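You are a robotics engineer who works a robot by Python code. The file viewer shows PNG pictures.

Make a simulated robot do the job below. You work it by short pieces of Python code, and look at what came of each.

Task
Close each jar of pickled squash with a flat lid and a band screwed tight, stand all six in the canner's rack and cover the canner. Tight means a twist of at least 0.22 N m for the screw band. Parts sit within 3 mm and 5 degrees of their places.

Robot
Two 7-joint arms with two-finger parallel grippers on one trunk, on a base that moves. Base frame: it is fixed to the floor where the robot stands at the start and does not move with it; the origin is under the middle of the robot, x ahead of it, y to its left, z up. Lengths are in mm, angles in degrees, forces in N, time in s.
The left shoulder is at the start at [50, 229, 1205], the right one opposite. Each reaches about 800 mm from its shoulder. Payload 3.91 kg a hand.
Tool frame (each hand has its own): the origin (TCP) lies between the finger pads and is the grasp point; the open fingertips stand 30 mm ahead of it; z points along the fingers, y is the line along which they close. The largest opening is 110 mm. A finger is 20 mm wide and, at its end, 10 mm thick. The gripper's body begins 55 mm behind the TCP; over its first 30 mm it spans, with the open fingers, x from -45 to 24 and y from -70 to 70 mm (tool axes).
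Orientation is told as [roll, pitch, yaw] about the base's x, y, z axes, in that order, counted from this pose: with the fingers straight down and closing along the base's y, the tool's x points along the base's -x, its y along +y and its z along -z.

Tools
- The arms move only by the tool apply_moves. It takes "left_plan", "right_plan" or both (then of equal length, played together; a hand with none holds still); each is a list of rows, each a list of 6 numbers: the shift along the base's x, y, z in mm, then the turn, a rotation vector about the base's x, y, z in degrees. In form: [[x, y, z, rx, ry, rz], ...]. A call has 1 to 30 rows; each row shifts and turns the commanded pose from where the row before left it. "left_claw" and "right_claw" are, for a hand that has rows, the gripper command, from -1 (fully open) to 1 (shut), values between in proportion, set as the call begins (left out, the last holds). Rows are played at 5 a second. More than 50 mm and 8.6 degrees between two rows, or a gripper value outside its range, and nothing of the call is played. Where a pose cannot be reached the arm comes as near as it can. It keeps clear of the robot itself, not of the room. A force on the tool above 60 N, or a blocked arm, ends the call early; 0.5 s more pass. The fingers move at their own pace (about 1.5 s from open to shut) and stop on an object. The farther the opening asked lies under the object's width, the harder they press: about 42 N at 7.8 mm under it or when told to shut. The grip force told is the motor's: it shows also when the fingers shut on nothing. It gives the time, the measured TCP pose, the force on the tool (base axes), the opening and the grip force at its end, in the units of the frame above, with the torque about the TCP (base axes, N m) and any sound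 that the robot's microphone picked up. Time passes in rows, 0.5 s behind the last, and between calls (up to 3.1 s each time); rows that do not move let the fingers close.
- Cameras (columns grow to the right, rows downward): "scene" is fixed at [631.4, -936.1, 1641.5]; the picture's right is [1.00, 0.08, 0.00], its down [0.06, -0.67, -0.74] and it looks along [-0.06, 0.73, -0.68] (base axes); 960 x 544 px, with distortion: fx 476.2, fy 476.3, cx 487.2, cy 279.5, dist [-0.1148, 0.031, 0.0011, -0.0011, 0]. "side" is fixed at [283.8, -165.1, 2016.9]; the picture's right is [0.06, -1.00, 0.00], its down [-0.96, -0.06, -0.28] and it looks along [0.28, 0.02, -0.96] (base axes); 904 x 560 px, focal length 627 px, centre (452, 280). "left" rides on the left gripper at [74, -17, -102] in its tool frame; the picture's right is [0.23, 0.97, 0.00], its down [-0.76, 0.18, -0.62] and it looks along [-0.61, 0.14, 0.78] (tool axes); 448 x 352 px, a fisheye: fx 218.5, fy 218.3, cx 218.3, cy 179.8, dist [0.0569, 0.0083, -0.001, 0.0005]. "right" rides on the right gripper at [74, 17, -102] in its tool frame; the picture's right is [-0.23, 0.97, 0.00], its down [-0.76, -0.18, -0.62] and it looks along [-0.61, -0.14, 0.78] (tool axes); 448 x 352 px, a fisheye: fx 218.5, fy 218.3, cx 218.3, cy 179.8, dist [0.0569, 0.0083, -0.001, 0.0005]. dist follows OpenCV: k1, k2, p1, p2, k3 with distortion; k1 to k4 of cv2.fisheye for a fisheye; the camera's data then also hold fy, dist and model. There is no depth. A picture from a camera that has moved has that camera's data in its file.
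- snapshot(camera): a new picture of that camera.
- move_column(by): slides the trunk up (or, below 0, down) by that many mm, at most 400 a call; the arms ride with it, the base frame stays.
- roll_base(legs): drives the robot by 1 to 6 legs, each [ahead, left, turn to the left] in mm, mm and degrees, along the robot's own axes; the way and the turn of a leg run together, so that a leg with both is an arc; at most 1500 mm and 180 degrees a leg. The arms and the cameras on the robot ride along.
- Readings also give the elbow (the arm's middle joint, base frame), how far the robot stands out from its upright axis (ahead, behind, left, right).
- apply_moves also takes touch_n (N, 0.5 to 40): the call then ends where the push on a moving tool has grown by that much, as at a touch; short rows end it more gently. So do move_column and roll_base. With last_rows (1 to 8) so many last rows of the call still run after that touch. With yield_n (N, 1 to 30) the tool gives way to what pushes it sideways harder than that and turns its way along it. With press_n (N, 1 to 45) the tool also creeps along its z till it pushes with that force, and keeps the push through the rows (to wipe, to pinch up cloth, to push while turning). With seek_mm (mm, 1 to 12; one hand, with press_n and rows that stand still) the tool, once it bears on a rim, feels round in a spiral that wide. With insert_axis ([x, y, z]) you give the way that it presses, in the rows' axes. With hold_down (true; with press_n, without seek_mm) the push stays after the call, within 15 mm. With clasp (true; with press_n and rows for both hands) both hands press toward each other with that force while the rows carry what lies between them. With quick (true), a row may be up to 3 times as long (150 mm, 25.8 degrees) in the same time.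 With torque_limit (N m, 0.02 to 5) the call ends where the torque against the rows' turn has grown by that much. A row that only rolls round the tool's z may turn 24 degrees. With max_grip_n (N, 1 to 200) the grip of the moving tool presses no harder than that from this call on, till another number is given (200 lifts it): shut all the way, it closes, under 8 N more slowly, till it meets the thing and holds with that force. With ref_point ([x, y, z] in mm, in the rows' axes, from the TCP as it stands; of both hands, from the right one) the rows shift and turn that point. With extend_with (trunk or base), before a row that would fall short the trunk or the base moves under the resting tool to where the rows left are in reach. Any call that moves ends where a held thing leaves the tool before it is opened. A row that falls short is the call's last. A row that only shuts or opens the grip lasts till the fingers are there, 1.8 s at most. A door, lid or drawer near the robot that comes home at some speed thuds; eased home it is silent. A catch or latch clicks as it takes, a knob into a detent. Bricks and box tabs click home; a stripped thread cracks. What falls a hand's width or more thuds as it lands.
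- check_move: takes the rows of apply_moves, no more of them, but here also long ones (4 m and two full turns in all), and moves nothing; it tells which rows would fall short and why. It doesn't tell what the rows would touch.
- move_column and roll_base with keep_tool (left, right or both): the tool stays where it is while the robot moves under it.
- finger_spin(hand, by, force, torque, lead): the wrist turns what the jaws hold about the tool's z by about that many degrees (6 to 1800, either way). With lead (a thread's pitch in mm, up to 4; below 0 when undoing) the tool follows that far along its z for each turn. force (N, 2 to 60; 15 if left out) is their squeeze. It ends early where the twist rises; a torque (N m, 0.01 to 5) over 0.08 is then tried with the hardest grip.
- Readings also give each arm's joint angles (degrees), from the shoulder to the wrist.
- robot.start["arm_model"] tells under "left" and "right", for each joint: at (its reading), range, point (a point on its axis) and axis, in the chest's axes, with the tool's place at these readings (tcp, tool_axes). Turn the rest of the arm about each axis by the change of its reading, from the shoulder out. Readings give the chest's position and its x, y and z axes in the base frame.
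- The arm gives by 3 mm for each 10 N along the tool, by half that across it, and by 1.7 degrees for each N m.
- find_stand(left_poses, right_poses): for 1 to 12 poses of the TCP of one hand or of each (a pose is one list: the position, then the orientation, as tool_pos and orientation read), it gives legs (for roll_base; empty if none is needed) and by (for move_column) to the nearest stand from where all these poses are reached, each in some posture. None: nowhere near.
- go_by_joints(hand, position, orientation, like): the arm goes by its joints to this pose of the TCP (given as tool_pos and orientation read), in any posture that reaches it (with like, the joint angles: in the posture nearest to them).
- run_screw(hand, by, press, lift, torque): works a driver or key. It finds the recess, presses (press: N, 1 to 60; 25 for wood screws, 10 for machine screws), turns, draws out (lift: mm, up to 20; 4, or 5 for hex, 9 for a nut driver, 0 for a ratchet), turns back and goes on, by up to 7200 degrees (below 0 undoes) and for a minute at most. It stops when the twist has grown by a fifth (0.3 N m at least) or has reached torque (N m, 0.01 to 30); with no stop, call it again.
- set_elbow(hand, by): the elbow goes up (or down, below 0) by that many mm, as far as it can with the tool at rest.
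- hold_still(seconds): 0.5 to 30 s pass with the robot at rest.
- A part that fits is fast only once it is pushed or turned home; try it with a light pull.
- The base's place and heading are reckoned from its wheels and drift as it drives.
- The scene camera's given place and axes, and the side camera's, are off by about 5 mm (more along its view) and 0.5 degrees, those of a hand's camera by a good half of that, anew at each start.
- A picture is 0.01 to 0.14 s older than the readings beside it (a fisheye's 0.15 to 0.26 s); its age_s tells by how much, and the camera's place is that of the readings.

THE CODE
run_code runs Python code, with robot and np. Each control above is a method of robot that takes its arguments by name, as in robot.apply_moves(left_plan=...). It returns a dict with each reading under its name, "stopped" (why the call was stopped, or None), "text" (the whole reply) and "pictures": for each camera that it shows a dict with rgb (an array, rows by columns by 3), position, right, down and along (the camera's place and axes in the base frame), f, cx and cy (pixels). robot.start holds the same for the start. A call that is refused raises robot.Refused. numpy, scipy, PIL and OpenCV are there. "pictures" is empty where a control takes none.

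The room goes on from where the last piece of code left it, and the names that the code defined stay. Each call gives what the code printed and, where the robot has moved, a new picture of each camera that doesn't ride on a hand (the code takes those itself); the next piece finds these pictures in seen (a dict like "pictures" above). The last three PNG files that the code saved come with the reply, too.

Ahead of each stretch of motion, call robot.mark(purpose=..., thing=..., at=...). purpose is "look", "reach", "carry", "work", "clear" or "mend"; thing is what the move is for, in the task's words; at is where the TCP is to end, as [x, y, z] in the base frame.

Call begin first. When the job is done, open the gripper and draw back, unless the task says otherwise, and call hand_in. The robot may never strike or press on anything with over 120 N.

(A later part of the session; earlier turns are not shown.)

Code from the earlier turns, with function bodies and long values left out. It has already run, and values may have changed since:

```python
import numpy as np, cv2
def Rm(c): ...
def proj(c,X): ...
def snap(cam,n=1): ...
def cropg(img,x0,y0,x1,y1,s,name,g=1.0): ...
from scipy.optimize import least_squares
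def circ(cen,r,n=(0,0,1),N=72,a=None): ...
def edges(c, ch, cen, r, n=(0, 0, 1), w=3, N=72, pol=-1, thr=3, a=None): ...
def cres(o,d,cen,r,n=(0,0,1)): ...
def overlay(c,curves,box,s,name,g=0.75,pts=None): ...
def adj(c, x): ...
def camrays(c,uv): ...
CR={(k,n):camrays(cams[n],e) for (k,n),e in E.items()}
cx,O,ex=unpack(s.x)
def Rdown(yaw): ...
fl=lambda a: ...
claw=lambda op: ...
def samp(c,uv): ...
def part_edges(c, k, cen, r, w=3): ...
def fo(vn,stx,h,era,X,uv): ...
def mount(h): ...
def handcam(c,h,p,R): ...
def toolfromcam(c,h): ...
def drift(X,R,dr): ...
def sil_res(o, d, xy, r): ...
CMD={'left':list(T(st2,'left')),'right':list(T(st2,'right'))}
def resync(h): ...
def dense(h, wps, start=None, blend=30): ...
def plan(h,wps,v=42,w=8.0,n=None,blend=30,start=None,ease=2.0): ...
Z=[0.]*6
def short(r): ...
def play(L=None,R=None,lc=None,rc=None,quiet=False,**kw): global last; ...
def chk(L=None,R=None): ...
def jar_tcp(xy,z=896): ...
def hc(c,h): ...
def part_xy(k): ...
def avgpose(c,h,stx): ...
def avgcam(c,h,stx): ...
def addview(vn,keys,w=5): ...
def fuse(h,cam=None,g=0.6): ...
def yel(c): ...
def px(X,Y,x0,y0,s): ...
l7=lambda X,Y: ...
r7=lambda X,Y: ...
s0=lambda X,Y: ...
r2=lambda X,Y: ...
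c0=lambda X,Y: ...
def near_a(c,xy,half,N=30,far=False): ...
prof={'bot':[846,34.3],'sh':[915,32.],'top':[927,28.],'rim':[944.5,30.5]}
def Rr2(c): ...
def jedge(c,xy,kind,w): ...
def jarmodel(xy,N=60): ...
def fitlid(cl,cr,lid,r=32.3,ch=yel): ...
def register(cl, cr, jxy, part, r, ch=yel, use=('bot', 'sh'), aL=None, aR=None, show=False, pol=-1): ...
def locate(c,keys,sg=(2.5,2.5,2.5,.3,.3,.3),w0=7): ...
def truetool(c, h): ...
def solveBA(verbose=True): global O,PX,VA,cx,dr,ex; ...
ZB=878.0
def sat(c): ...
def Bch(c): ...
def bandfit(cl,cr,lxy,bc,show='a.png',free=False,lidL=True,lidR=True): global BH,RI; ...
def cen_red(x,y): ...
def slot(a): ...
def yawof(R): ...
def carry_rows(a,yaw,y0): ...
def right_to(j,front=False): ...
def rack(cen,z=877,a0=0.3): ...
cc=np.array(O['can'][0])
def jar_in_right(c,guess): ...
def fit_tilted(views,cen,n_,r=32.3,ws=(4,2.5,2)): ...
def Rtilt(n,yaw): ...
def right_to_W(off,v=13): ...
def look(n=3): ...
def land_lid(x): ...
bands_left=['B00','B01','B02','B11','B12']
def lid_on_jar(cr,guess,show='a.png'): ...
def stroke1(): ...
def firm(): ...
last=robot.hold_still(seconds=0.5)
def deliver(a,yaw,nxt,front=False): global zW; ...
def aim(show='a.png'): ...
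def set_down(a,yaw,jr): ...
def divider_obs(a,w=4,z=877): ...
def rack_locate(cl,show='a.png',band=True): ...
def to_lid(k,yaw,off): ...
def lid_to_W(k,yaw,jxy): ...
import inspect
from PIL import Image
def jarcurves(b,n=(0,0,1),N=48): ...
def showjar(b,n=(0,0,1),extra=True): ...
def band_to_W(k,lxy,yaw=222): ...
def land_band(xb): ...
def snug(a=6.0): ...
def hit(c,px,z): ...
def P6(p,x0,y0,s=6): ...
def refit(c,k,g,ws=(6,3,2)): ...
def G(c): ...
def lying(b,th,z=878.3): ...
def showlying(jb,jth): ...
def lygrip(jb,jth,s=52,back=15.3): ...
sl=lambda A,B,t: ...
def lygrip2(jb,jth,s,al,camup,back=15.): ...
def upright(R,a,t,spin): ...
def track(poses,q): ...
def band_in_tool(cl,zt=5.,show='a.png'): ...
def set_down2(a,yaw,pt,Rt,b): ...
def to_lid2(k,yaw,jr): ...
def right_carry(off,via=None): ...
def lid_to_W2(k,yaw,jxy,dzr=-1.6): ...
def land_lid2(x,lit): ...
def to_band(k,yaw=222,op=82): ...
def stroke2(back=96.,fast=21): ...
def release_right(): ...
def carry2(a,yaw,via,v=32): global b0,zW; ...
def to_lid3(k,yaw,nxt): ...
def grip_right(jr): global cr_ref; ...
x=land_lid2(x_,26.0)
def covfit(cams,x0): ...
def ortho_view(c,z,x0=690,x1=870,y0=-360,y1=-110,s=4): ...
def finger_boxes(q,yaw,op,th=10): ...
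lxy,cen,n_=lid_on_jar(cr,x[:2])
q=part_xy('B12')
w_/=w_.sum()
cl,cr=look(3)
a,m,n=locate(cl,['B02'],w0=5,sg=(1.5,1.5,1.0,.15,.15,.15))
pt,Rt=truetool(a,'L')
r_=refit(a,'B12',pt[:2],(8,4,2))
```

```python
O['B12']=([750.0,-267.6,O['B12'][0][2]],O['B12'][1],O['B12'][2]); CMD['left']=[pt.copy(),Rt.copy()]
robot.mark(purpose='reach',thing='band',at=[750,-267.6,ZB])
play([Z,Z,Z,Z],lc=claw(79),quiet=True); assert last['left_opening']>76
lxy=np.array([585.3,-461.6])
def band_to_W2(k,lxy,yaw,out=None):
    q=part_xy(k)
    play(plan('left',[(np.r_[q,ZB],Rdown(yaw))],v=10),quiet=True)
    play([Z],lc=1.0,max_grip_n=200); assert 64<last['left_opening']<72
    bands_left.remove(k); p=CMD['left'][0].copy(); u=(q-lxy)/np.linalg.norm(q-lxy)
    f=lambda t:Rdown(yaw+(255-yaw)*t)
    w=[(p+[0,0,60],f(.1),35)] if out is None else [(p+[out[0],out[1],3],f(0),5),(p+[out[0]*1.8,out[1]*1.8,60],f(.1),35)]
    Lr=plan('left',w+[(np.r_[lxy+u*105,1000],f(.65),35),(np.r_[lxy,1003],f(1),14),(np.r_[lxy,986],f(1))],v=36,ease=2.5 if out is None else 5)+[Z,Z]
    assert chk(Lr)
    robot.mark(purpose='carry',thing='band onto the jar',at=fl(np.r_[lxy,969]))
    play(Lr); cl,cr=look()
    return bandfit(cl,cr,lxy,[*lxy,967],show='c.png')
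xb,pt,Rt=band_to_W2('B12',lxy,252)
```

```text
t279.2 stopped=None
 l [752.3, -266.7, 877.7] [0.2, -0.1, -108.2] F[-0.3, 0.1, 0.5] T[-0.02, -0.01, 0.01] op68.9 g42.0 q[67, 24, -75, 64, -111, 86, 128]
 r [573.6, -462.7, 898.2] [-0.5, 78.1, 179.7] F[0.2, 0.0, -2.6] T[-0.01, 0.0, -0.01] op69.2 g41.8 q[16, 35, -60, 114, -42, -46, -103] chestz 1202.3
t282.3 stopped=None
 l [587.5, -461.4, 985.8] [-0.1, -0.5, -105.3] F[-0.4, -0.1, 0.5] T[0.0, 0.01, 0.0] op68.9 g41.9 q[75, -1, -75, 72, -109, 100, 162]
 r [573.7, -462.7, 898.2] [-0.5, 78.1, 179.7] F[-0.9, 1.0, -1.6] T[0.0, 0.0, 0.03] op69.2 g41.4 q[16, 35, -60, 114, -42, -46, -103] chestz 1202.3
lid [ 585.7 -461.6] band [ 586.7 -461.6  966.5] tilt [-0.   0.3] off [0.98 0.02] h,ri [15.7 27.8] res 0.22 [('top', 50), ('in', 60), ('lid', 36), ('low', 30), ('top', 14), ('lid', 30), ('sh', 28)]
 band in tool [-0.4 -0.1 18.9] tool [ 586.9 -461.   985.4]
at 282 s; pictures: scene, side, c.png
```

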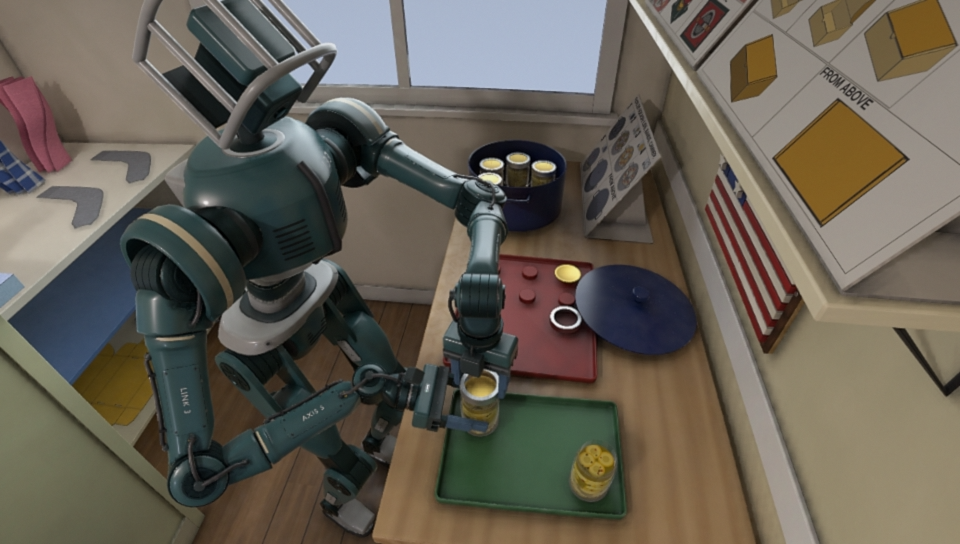

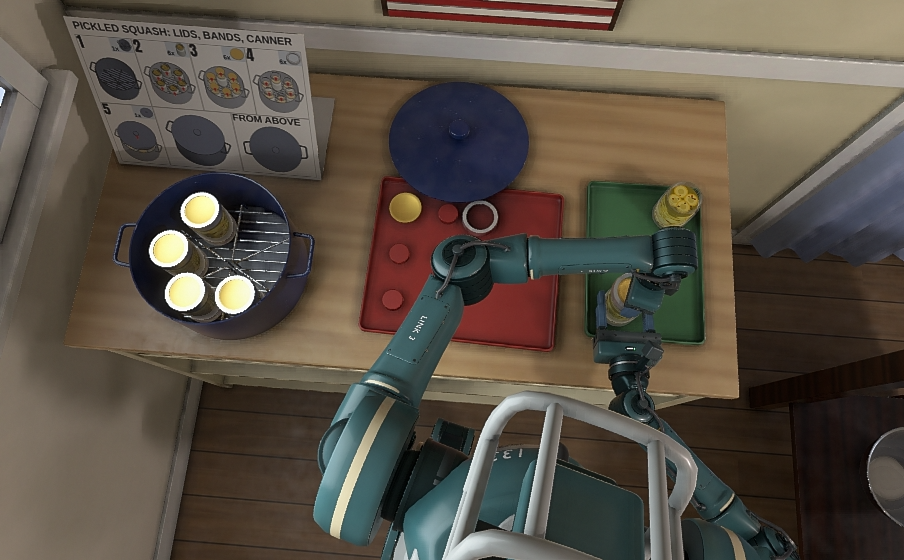

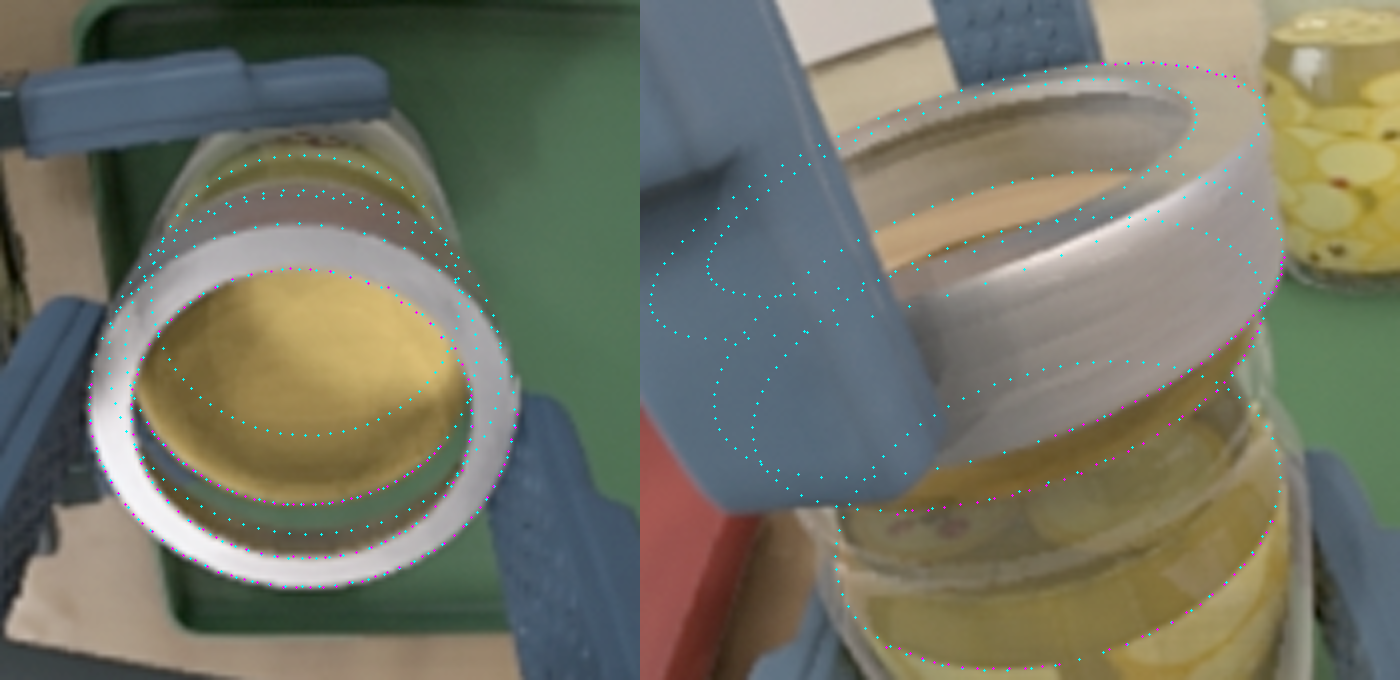

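```python
xb2,pt,Rt=land_band(xb)
```

```text
t284.1 stopped=stopped in row 7 (left hand): the force on the tool changed by as much as was asked; the commanded pose now lies on the row's line, as far along as the tool got
 l [585.2, -461.6, 971.6] [-0.2, -0.6, -105.3] F[-0.2, 0.1, -3.0] T[-0.03, 0.08, 0.01] op68.9 g41.6 q[74, -1, -76, 72, -109, 98, 162]
 r [573.3, -461.2, 898.4] [-1.1, 78.2, 179.2] F[-0.5, 1.4, -1.3] T[0.06, -0.05, 0.01] op69.3 g42.1 q[16, 35, -60, 114, -42, -46, -103] chestz 1202.3
  ! stopped in row 7 (left hand): the force on the tool changed by as much as was asked; the commanded pose now lies on the row's line, as far along as the tool got
lid [ 586.5 -461.4] band [ 585.2 -462.2  952.5] tilt [0.5 0.1] off [-1.25 -0.79] h,ri [15.7 27.8] res 0.18 [('top', 50), ('in', 60), ('low', 29), ('top', 12), ('sh', 29)]
 band in tool [-0.3  0.  18.6] tool [ 585.4 -461.7  971.1]
at 284 s; pictures: scene, side, c.png
```

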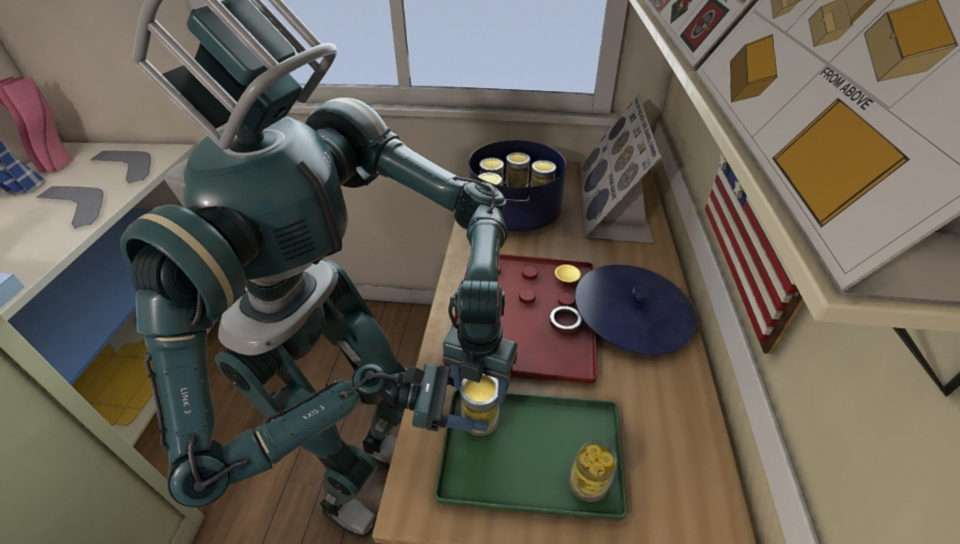

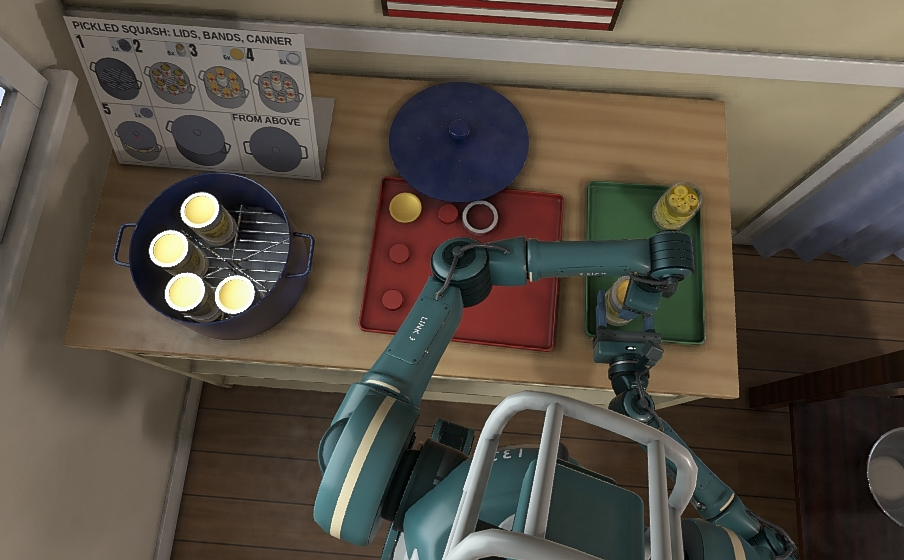

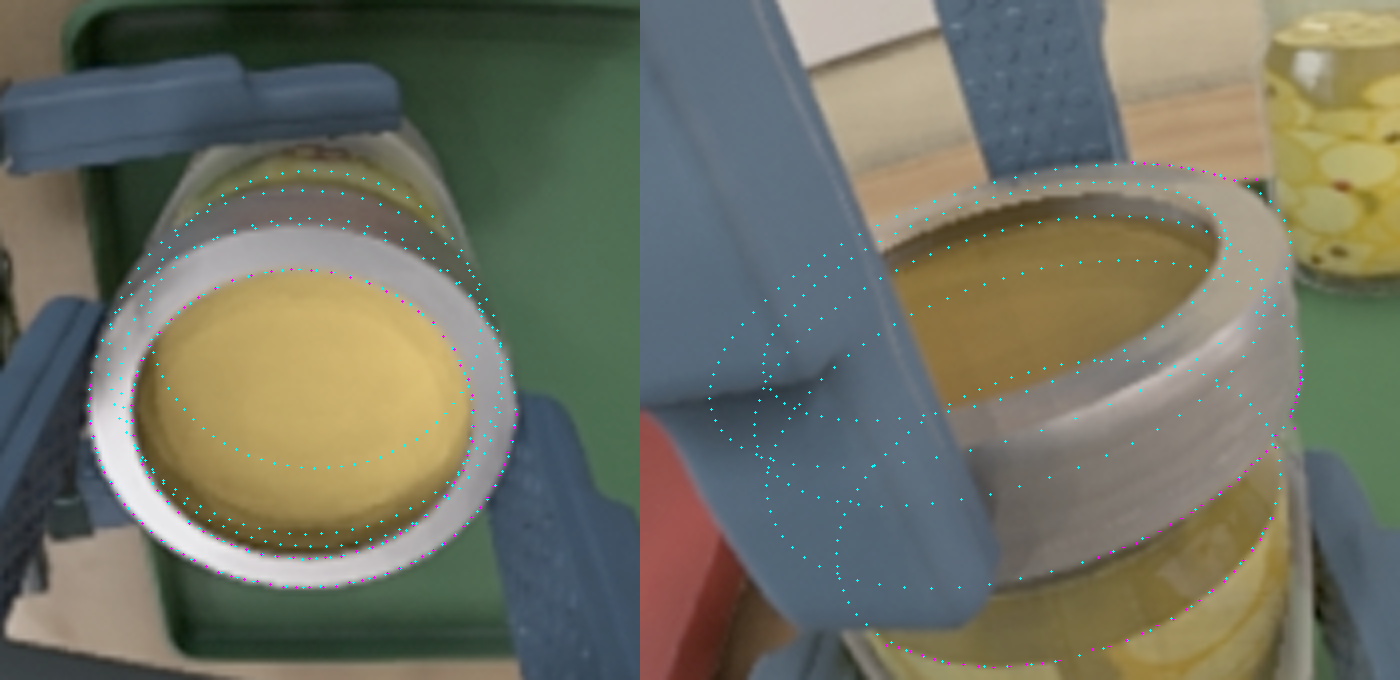

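```python
robot.mark(purpose='work',thing='screw band',at=fl([*lxy,953]))
r=stroke1()
if not r['stopped']:
    r=stroke2(90.)
```

```text
t288.1 stopped=None
 l [585.2, -461.3, 966.1] [-0.3, -0.5, -71.7] F[0.1, -0.9, 4.9] T[-0.01, 0.03, 0.03] op68.9 g42.0 q[85, 0, -92, 72, -94, 86, -162]
 r [574.3, -462.9, 898.3] [-0.6, 78.2, 179.5] F[-0.3, 0.0, -6.5] T[0.0, -0.05, -0.05] op69.3 g41.5 q[16, 35, -60, 114, -42, -46, -103] chestz 1202.3
t291.6 stopped=None
 l [585.7, -461.5, 952.4] [0.1, -0.1, 18.3] F[0.8, 0.7, -0.7] T[-0.01, -0.05, -0.02] op69.1 g42.2 q[83, 0, -92, 71, -96, 86, -72]
 r [574.0, -463.0, 898.4] [-0.6, 78.2, 179.4] F[-0.4, 0.0, -3.4] T[0.0, 0.05, 0.01] op69.3 g41.7 q[16, 35, -60, 114, -42, -46, -103] chestz 1202.3
t292.9 stopped=stopped in row 5 (left hand): the torque grew by the amount asked; the commanded pose is now the measured one
 l [585.7, -461.6, 952.7] [-0.2, -0.2, -1.7] F[0.5, -0.4, 0.8] T[0.07, -0.07, -0.27] op69.2 g41.9 q[83, 0, -92, 71, -96, 86, -92]
 r [573.9, -463.0, 898.7] [-0.4, 78.1, 179.9] F[0.5, -0.4, -3.9] T[0.0, 0.14, 0.32] op69.3 g41.3 q[16, 35, -60, 114, -42, -46, -103] chestz 1202.3
  ! stopped in row 5 (left hand): the torque grew by the amount asked; the commanded pose is now the measured one
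turned 20.0
at 293 s; pictures: scene, side
```

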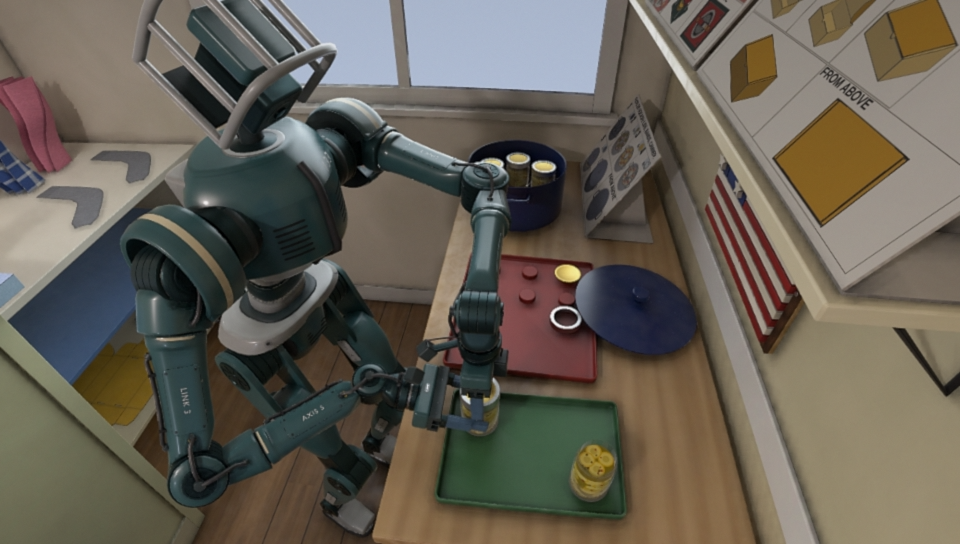

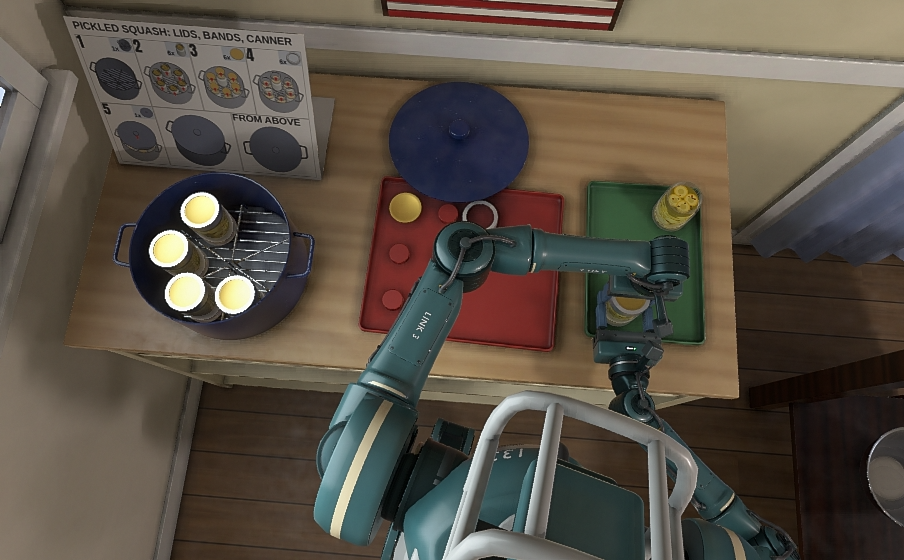

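```python
cl,cr=look(4); jr=jar_in_right(cr,lxy); print(jr)
pt,Rt=truetool(cl,'L'); b=band_in_tool(cl,5.,None); print(b,pt+Rt@b)
cv=[circ([*jr[0],947.3],34.8),circ([*jr[0],947.3],27.8),circ([*jr[0],931.6],34.9),circ([*jr[0],prof['sh'][0]],prof['sh'][1])]
i1=overlay(cl,[],(120,60,310,250),4.5,None,0.7); i2=overlay(cr,cv,(110,25,300,215),4.5,None,0.7); Image.fromarray(np.hstack([i1,i2])).save('a.png')
S5=snap('scene',3); cropg(S5['rgb'],400,310,540,450,7,'b.png',0.8);
```

```text
(array([ 586.48, -462.46]), array([13.32,  0.43]), np.float64(0.11745685579160181))
[0.47 0.03 4.78] [ 586.17 -461.12  948.34]
at 293 s; pictures: a.png, b.png
```

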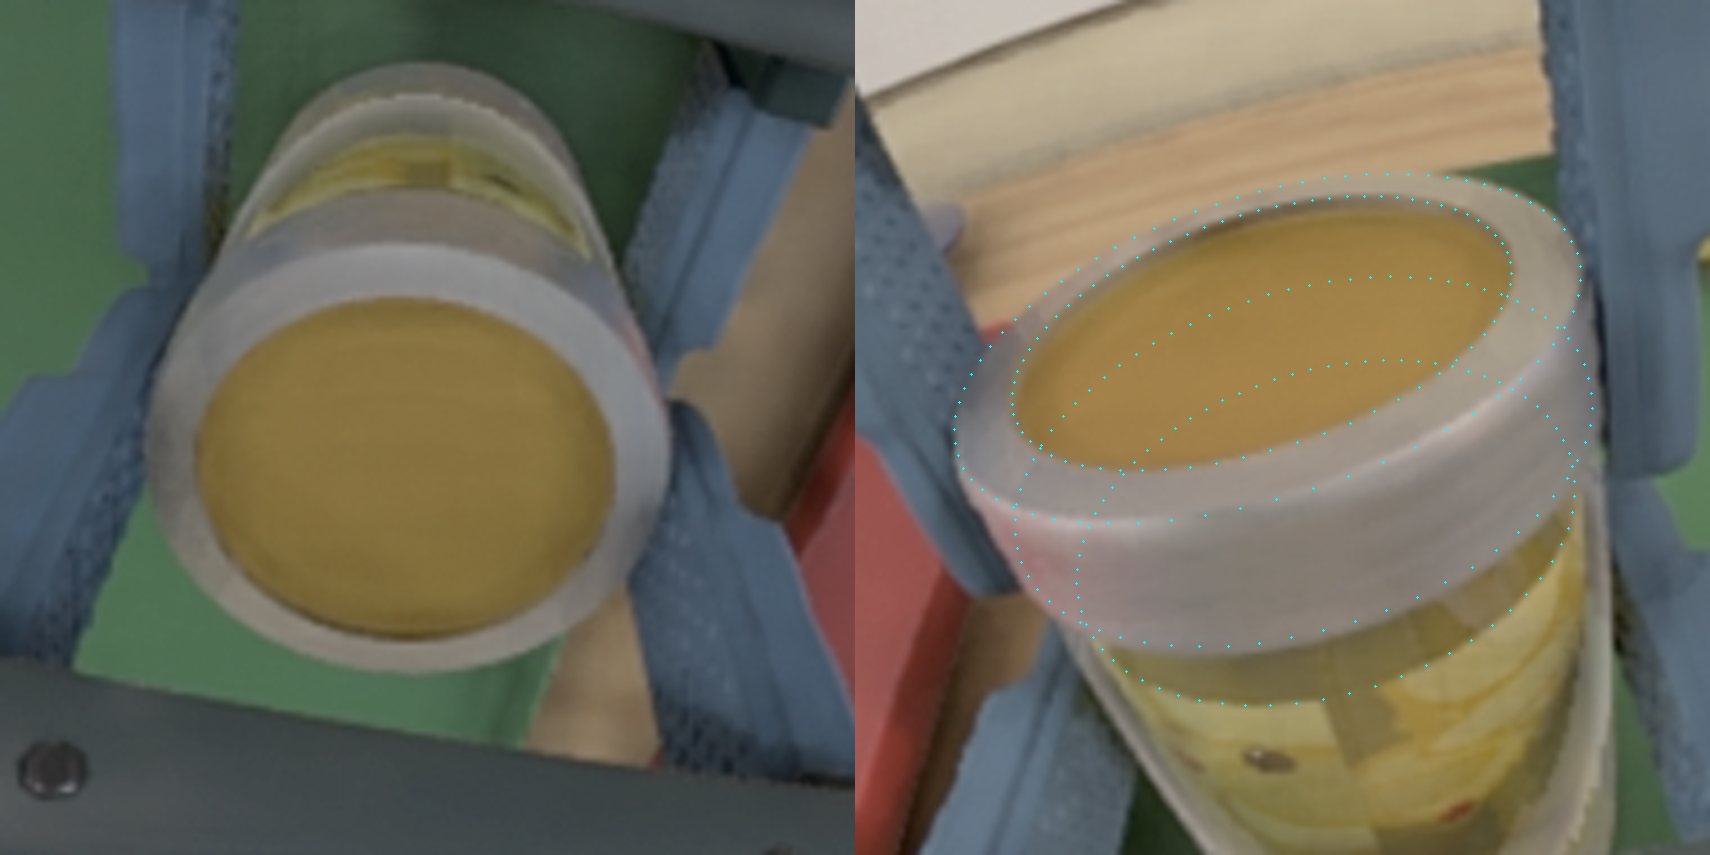

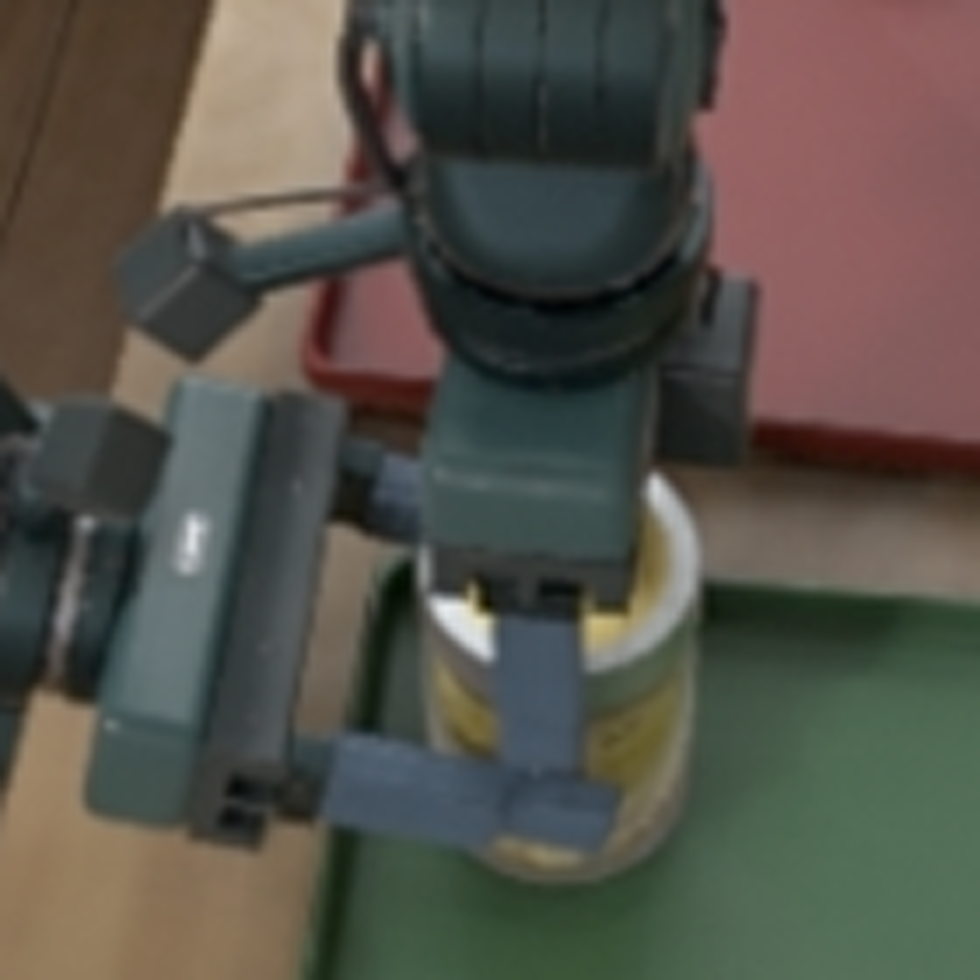

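```python
tq=snug(4.5)
```

```text
t294.2 stopped=None
 l [585.9, -461.5, 952.5] [-0.3, 0.0, -5.3] F[0.9, 0.0, 0.6] T[-0.04, -0.01, 0.04] op69.1 g41.6 q[83, 0, -92, 71, -96, 86, -96]
 r [574.0, -462.7, 898.6] [-0.4, 77.9, 179.6] F[-1.1, -0.6, -5.4] T[0.03, 0.04, -0.02] op69.3 g41.5 q[16, 35, -60, 114, -42, -46, -103] chestz 1202.3
at 294 s; pictures: scene, side
```

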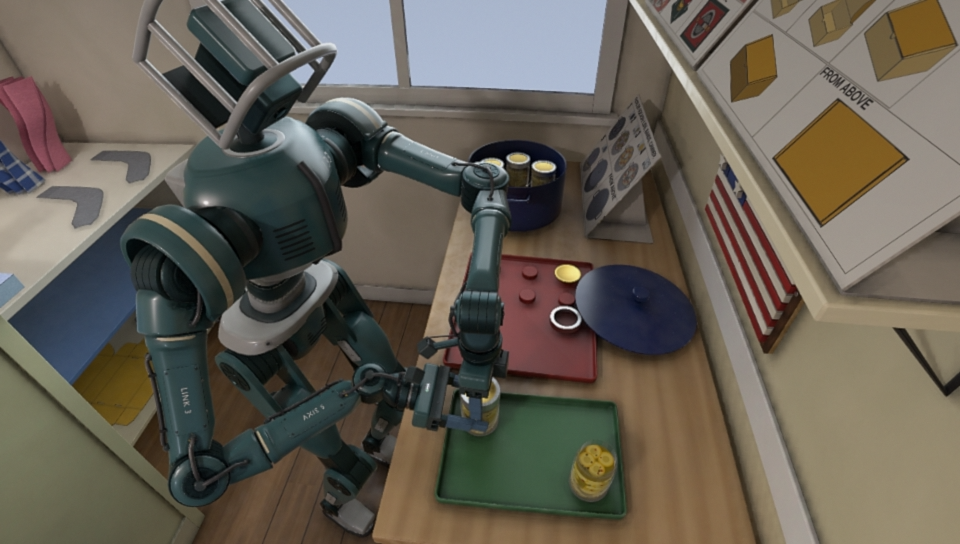

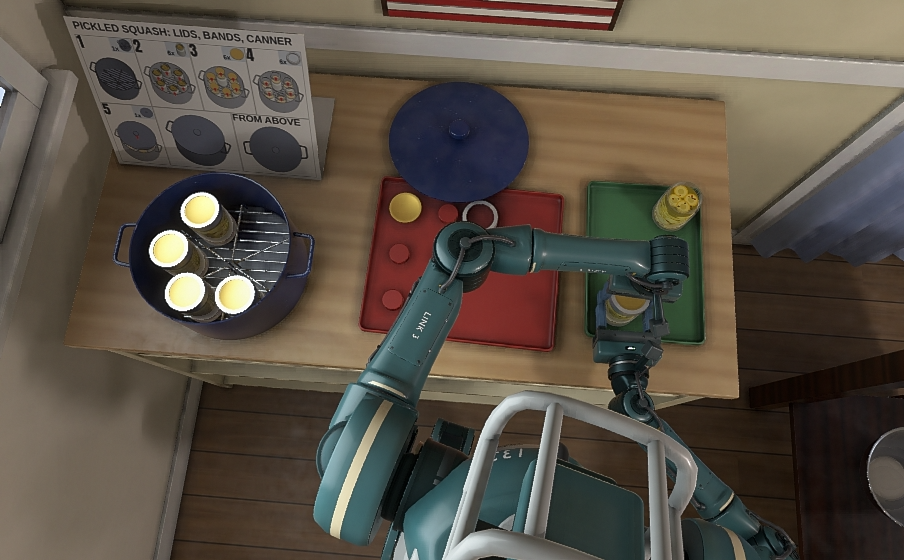

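```python
for i in range(9):
    tq=snug(3.0)
    if tq>0.38: break
```

```text
t295.1 stopped=None
 l [585.8, -461.7, 952.6] [-0.2, 0.0, -8.2] F[0.7, 1.1, 0.6] T[-0.02, 0.01, 0.04] op69.1 g41.2 q[83, 0, -92, 71, -96, 86, -99]
 r [573.8, -462.9, 898.8] [-0.4, 77.9, 179.5] F[-0.4, 0.4, -5.7] T[0.03, 0.03, -0.03] op69.3 g41.5 q[16, 35, -60, 114, -42, -46, -103] chestz 1202.3
t296.0 stopped=None
 l [586.1, -461.8, 952.5] [-0.2, 0.0, -11.2] F[-0.3, 1.0, -0.5] T[0.0, 0.08, 0.05] op69.1 g41.6 q[84, 0, -92, 71, -95, 85, -102]
 r [574.2, -463.0, 898.7] [-0.5, 77.9, 179.5] F[1.1, -1.1, -3.5] T[0.08, 0.0, 0.0] op69.3 g41.8 q[16, 35, -60, 114, -42, -46, -103] chestz 1202.3
t297.0 stopped=None
 l [586.4, -461.9, 952.0] [-0.1, -0.2, -14.3] F[-1.0, 0.8, 0.3] T[0.01, -0.03, 0.03] op69.1 g41.4 q[84, 0, -92, 71, -96, 85, -105]
 r [574.5, -463.1, 898.4] [-0.8, 78.1, 179.0] F[0.2, 0.4, -3.3] T[-0.01, 0.14, -0.04] op69.3 g42.2 q[16, 35, -60, 114, -42, -46, -103] chestz 1202.3
t297.9 stopped=None
 l [586.1, -461.7, 952.3] [-0.2, -0.4, -16.8] F[0.0, -1.2, -0.2] T[-0.02, 0.03, 0.1] op69.1 g41.7 q[84, 0, -93, 71, -96, 85, -107]
 r [574.3, -462.9, 898.8] [-0.4, 78.3, 179.2] F[1.1, 1.0, -2.5] T[-0.02, 0.03, -0.11] op69.3 g41.7 q[16, 35, -60, 114, -42, -46, -103] chestz 1202.3
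t299.2 stopped=None
 l [586.1, -461.7, 952.2] [-0.3, -0.3, -19.4] F[0.1, -2.4, 0.0] T[-0.02, -0.04, 0.38] op69.2 g42.4 q[84, 0, -93, 72, -96, 85, -110]
 r [574.2, -462.8, 898.7] [-0.1, 78.2, 179.3] F[0.3, 3.2, -2.4] T[-0.13, 0.02, -0.36] op69.3 g42.1 q[15, 34, -60, 114, -42, -47, -103] chestz 1202.3
t300.1 stopped=None
 l [586.8, -463.1, 951.9] [-0.4, -0.2, -22.1] F[-0.7, -2.6, 0.3] T[-0.06, -0.01, 0.67] op69.2 g42.1 q[84, 0, -93, 71, -95, 85, -112]
 r [573.9, -463.1, 898.5] [-0.3, 78.2, 178.2] F[1.1, 1.5, -4.1] T[-0.05, 0.09, -0.64] op69.3 g41.1 q[15, 34, -60, 114, -43, -47, -103] chestz 1202.3
at 300 s; pictures: scene, side
```

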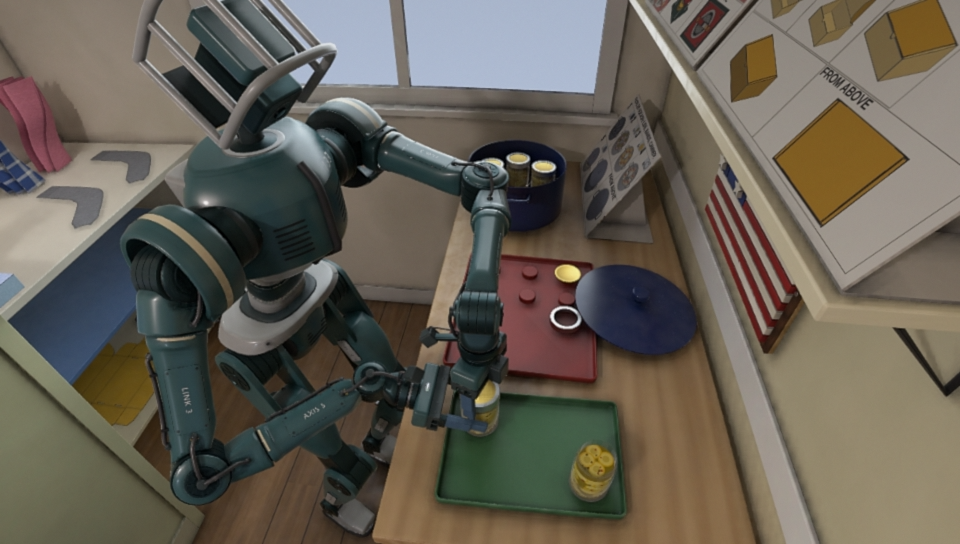

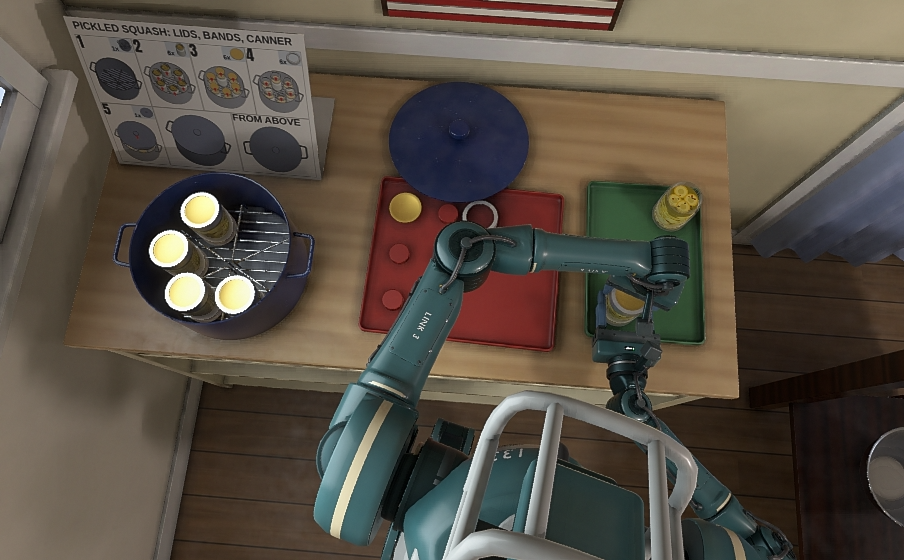

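```python
release_right()
print(slot(330))
pt,Rt,b=carry2(330,150,lambda p,zt:[(p[0],p[1],p[2]+105,.07,30),(622,-200,p[2]+128,.42,80),(660,30,zt,.76,60)],v=31)
```

```text
t301.0 stopped=None
 l [586.5, -462.6, 951.6] [-0.3, -0.4, -23.2] F[-1.2, 0.7, 0.1] T[0.02, -0.02, -0.02] op69.2 g42.1 q[84, 0, -93, 71, -95, 85, -114]
 r [573.7, -461.3, 899.0] [-0.3, 78.2, 179.4] F[-0.2, -0.2, 0.3] T[-0.02, 0.0, -0.01] op92.1 g0.0 q[16, 35, -60, 114, -42, -46, -103] chestz 1202.3
[692.63 233.96]
band in tool before [0.45 0.   4.86]
29
t307.5 stopped=None
 l [692.6, 235.2, 1114.6] [0.2, 0.1, 149.9] F[0.2, -0.3, -3.9] T[0.01, 0.06, 0.01] op69.2 g41.8 q[94, 87, -75, 74, -95, 108, -26]
 r [573.9, -461.3, 898.8] [-0.1, 78.1, 179.5] F[-0.4, 0.1, 1.0] T[-0.01, 0.01, 0.01] op92.1 g0.0 q[15, 35, -60, 114, -42, -46, -103] chestz 1205.3
band in tool [1.18 0.2  4.  ]
divider pts [11  0  0  0  0  2] tool [ 694.2  236.1 1113.4] read [ 692.1  235.7 1114.3]
at 307 s; pictures: scene, side, b.png, a.png
```

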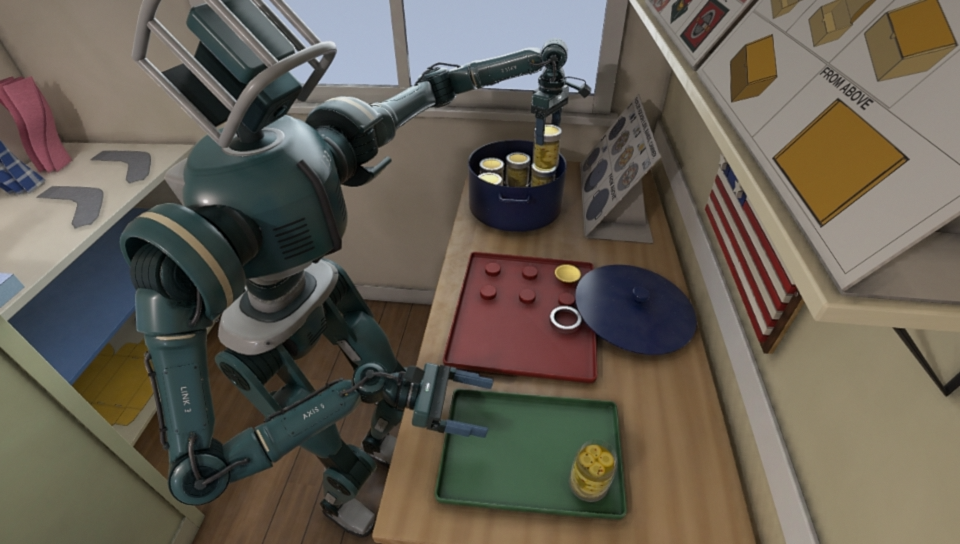

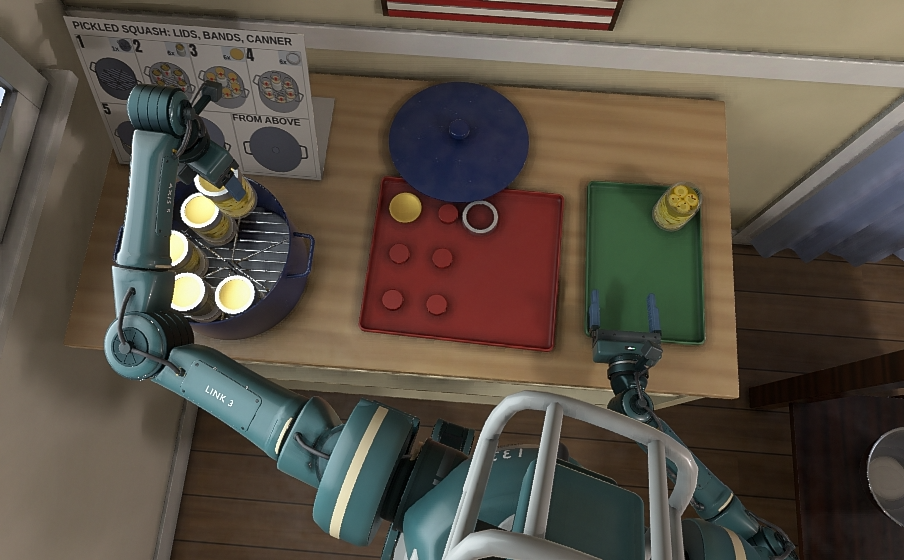

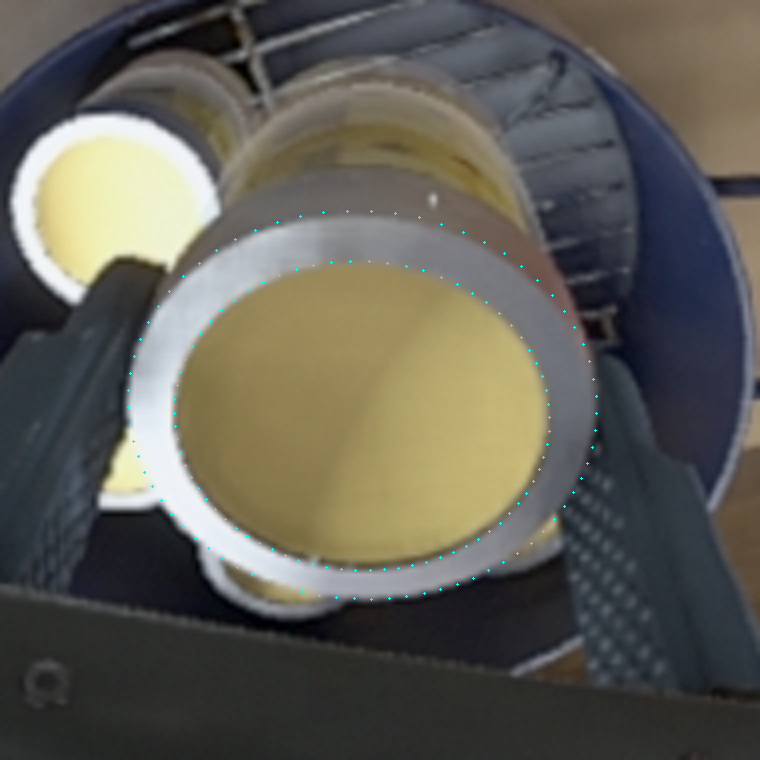

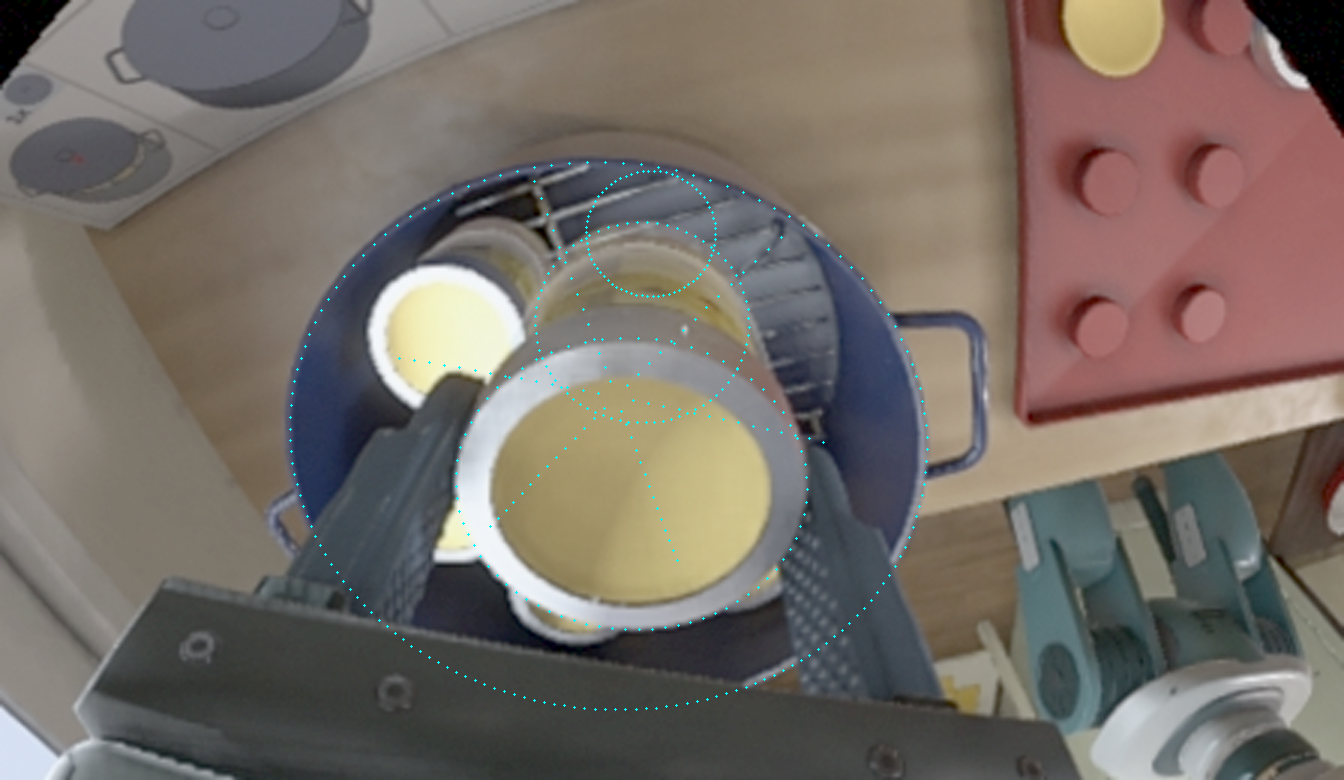

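```python
def rim_locate(cl,show='a.png',nb=()):
    x=np.zeros(6); a_=cl['rgb'].astype(float); ch=(a_[:,:,2]-a_[:,:,0])
    for w in (5,3,2):
        a=adj(cl,x); e=edges(a,ch,cc,139.9,w=w,N=180,thr=4)
        c0_=proj(a,cc)[0]; n=e[:,:2]-c0_; n/=np.linalg.norm(n,axis=1)[:,None]
        o=samp(a,e[:,:2]+3*n); i=samp(a,e[:,:2]-2.5*n); e=e[(o[:,0]>o[:,2]+8)&(i[:,2]>i[:,0]+8)&(i[:,2]>1.12*i[:,1])]; d=camrays(a,e)
        def f_(x):
            b_=adj(cl,x); r_=cres(b_['position'],d@Rm(b_),cc,139.9)/0.7
            return np.r_[np.sign(r_)*np.sqrt(np.log1p(r_*r_)),x/np.array([1.5,1.5,1.0,.15,.15,.15])]
        s=least_squares(f_,x); x=s.x
    a=adj(cl,x); pt,Rt=truetool(a,'L'); print('rim pts',len(e),'res',np.median(np.abs(s.fun)).round(2),'tool',pt.round(1),'read',truetool(cl,'L')[0].round(1))
    if show: overlay(a,rack(cc)+[circ(cc,139.9,N=150)]+[circ([*slot(k),955.3],34.8) for k in nb],(0,0,448,260),3,show,0.55,pts=e)
    return a,pt,Rt
cl,cr=look(3); a,pt,Rt=rim_locate(cl,nb=(30,90,150,210))
```

```text
rim pts 92 res 0.19 tool [ 692.4  235.8 1111.6] read [ 692.1  235.7 1114.3]
at 307 s; pictures: a.png
```

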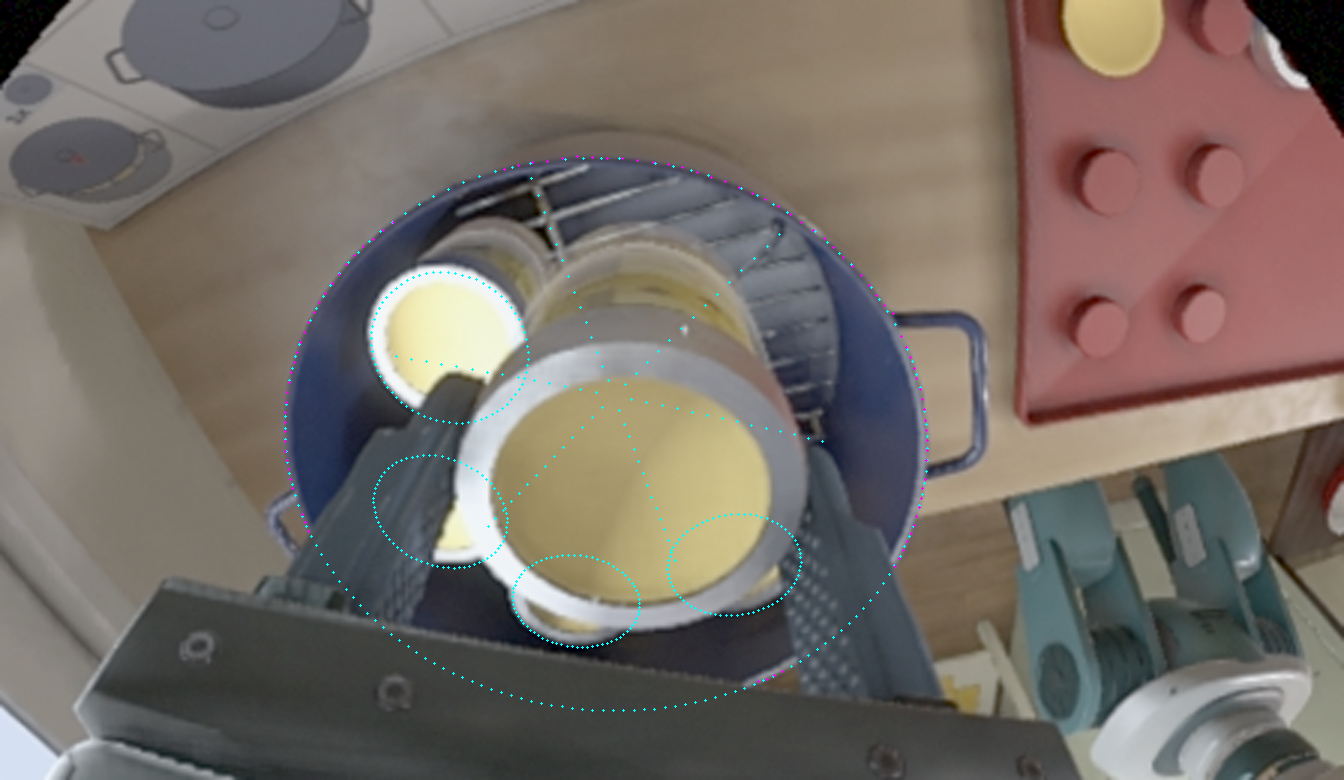

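```python
src=inspect.getsource(rim_locate).replace('def rim_locate(cl,show=\'a.png\',nb=()):','def rim_locate(cl,show=\'a.png\',nb=()):\n    cc=CR')
CR=np.array([cc[0],cc[1],989.6]); exec(src)
a,pt,Rt=rim_locate(cl,None)
def set_down3(a,yaw,pt,Rt,b,nb):
    CMD['left']=[pt.copy(),Rt.copy()]; s=slot(a)-(Rdown(yaw)@b)[:2]
    Lr=plan('left',[(np.r_[s,pt[2]-35],Rdown(yaw),15),(np.r_[s,zW+19],Rdown(yaw))],v=24,ease=2.5)+[Z,Z]
    assert chk(Lr+[[0,0,-18,0,0,0]]); play(Lr)
    cl,cr=look(3); a_,p2,R2_=rack_locate(cl,None); a2,p3,R3=rim_locate(cl,'a.png',nb)
    print('jar-slot: dividers',(p2+R2_@b)[:2]-slot(a),'rim',(p3+R3@b)[:2]-slot(a))
    return p2,p3,R3
b=np.array([0.5,0,4.9])
p2,p3,R3=set_down3(330,150,pt,Rt,b,(30,90,150,210))
```

```text
rim pts 92 res 0.17 tool [ 692.5  235.8 1114.1] read [ 692.1  235.7 1114.3]
t309.5 stopped=None
 l [693.1, 232.4, 969.6] [0.0, -0.1, 150.2] F[0.9, 0.4, -5.2] T[0.0, -0.03, 0.01] op69.2 g42.2 q[77, 89, -85, 77, -88, 82, -24]
 r [573.9, -461.3, 898.8] [-0.1, 78.1, 179.5] F[0.5, 0.1, -0.4] T[-0.01, 0.01, 0.01] op92.1 g0.1 q[15, 35, -60, 114, -42, -46, -103] chestz 1205.3
divider pts [4 1 9 0 4 4] tool [694.5 234.6 969.1] read [692.8 233.7 970.1]
rim pts 49 res 0.17 tool [693.7 234.8 970.2] read [692.8 233.7 970.1]
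jar-slot: dividers [2.28 0.43] rim [1.49 0.6 ]
at 310 s; pictures: scene, side, a.png
```

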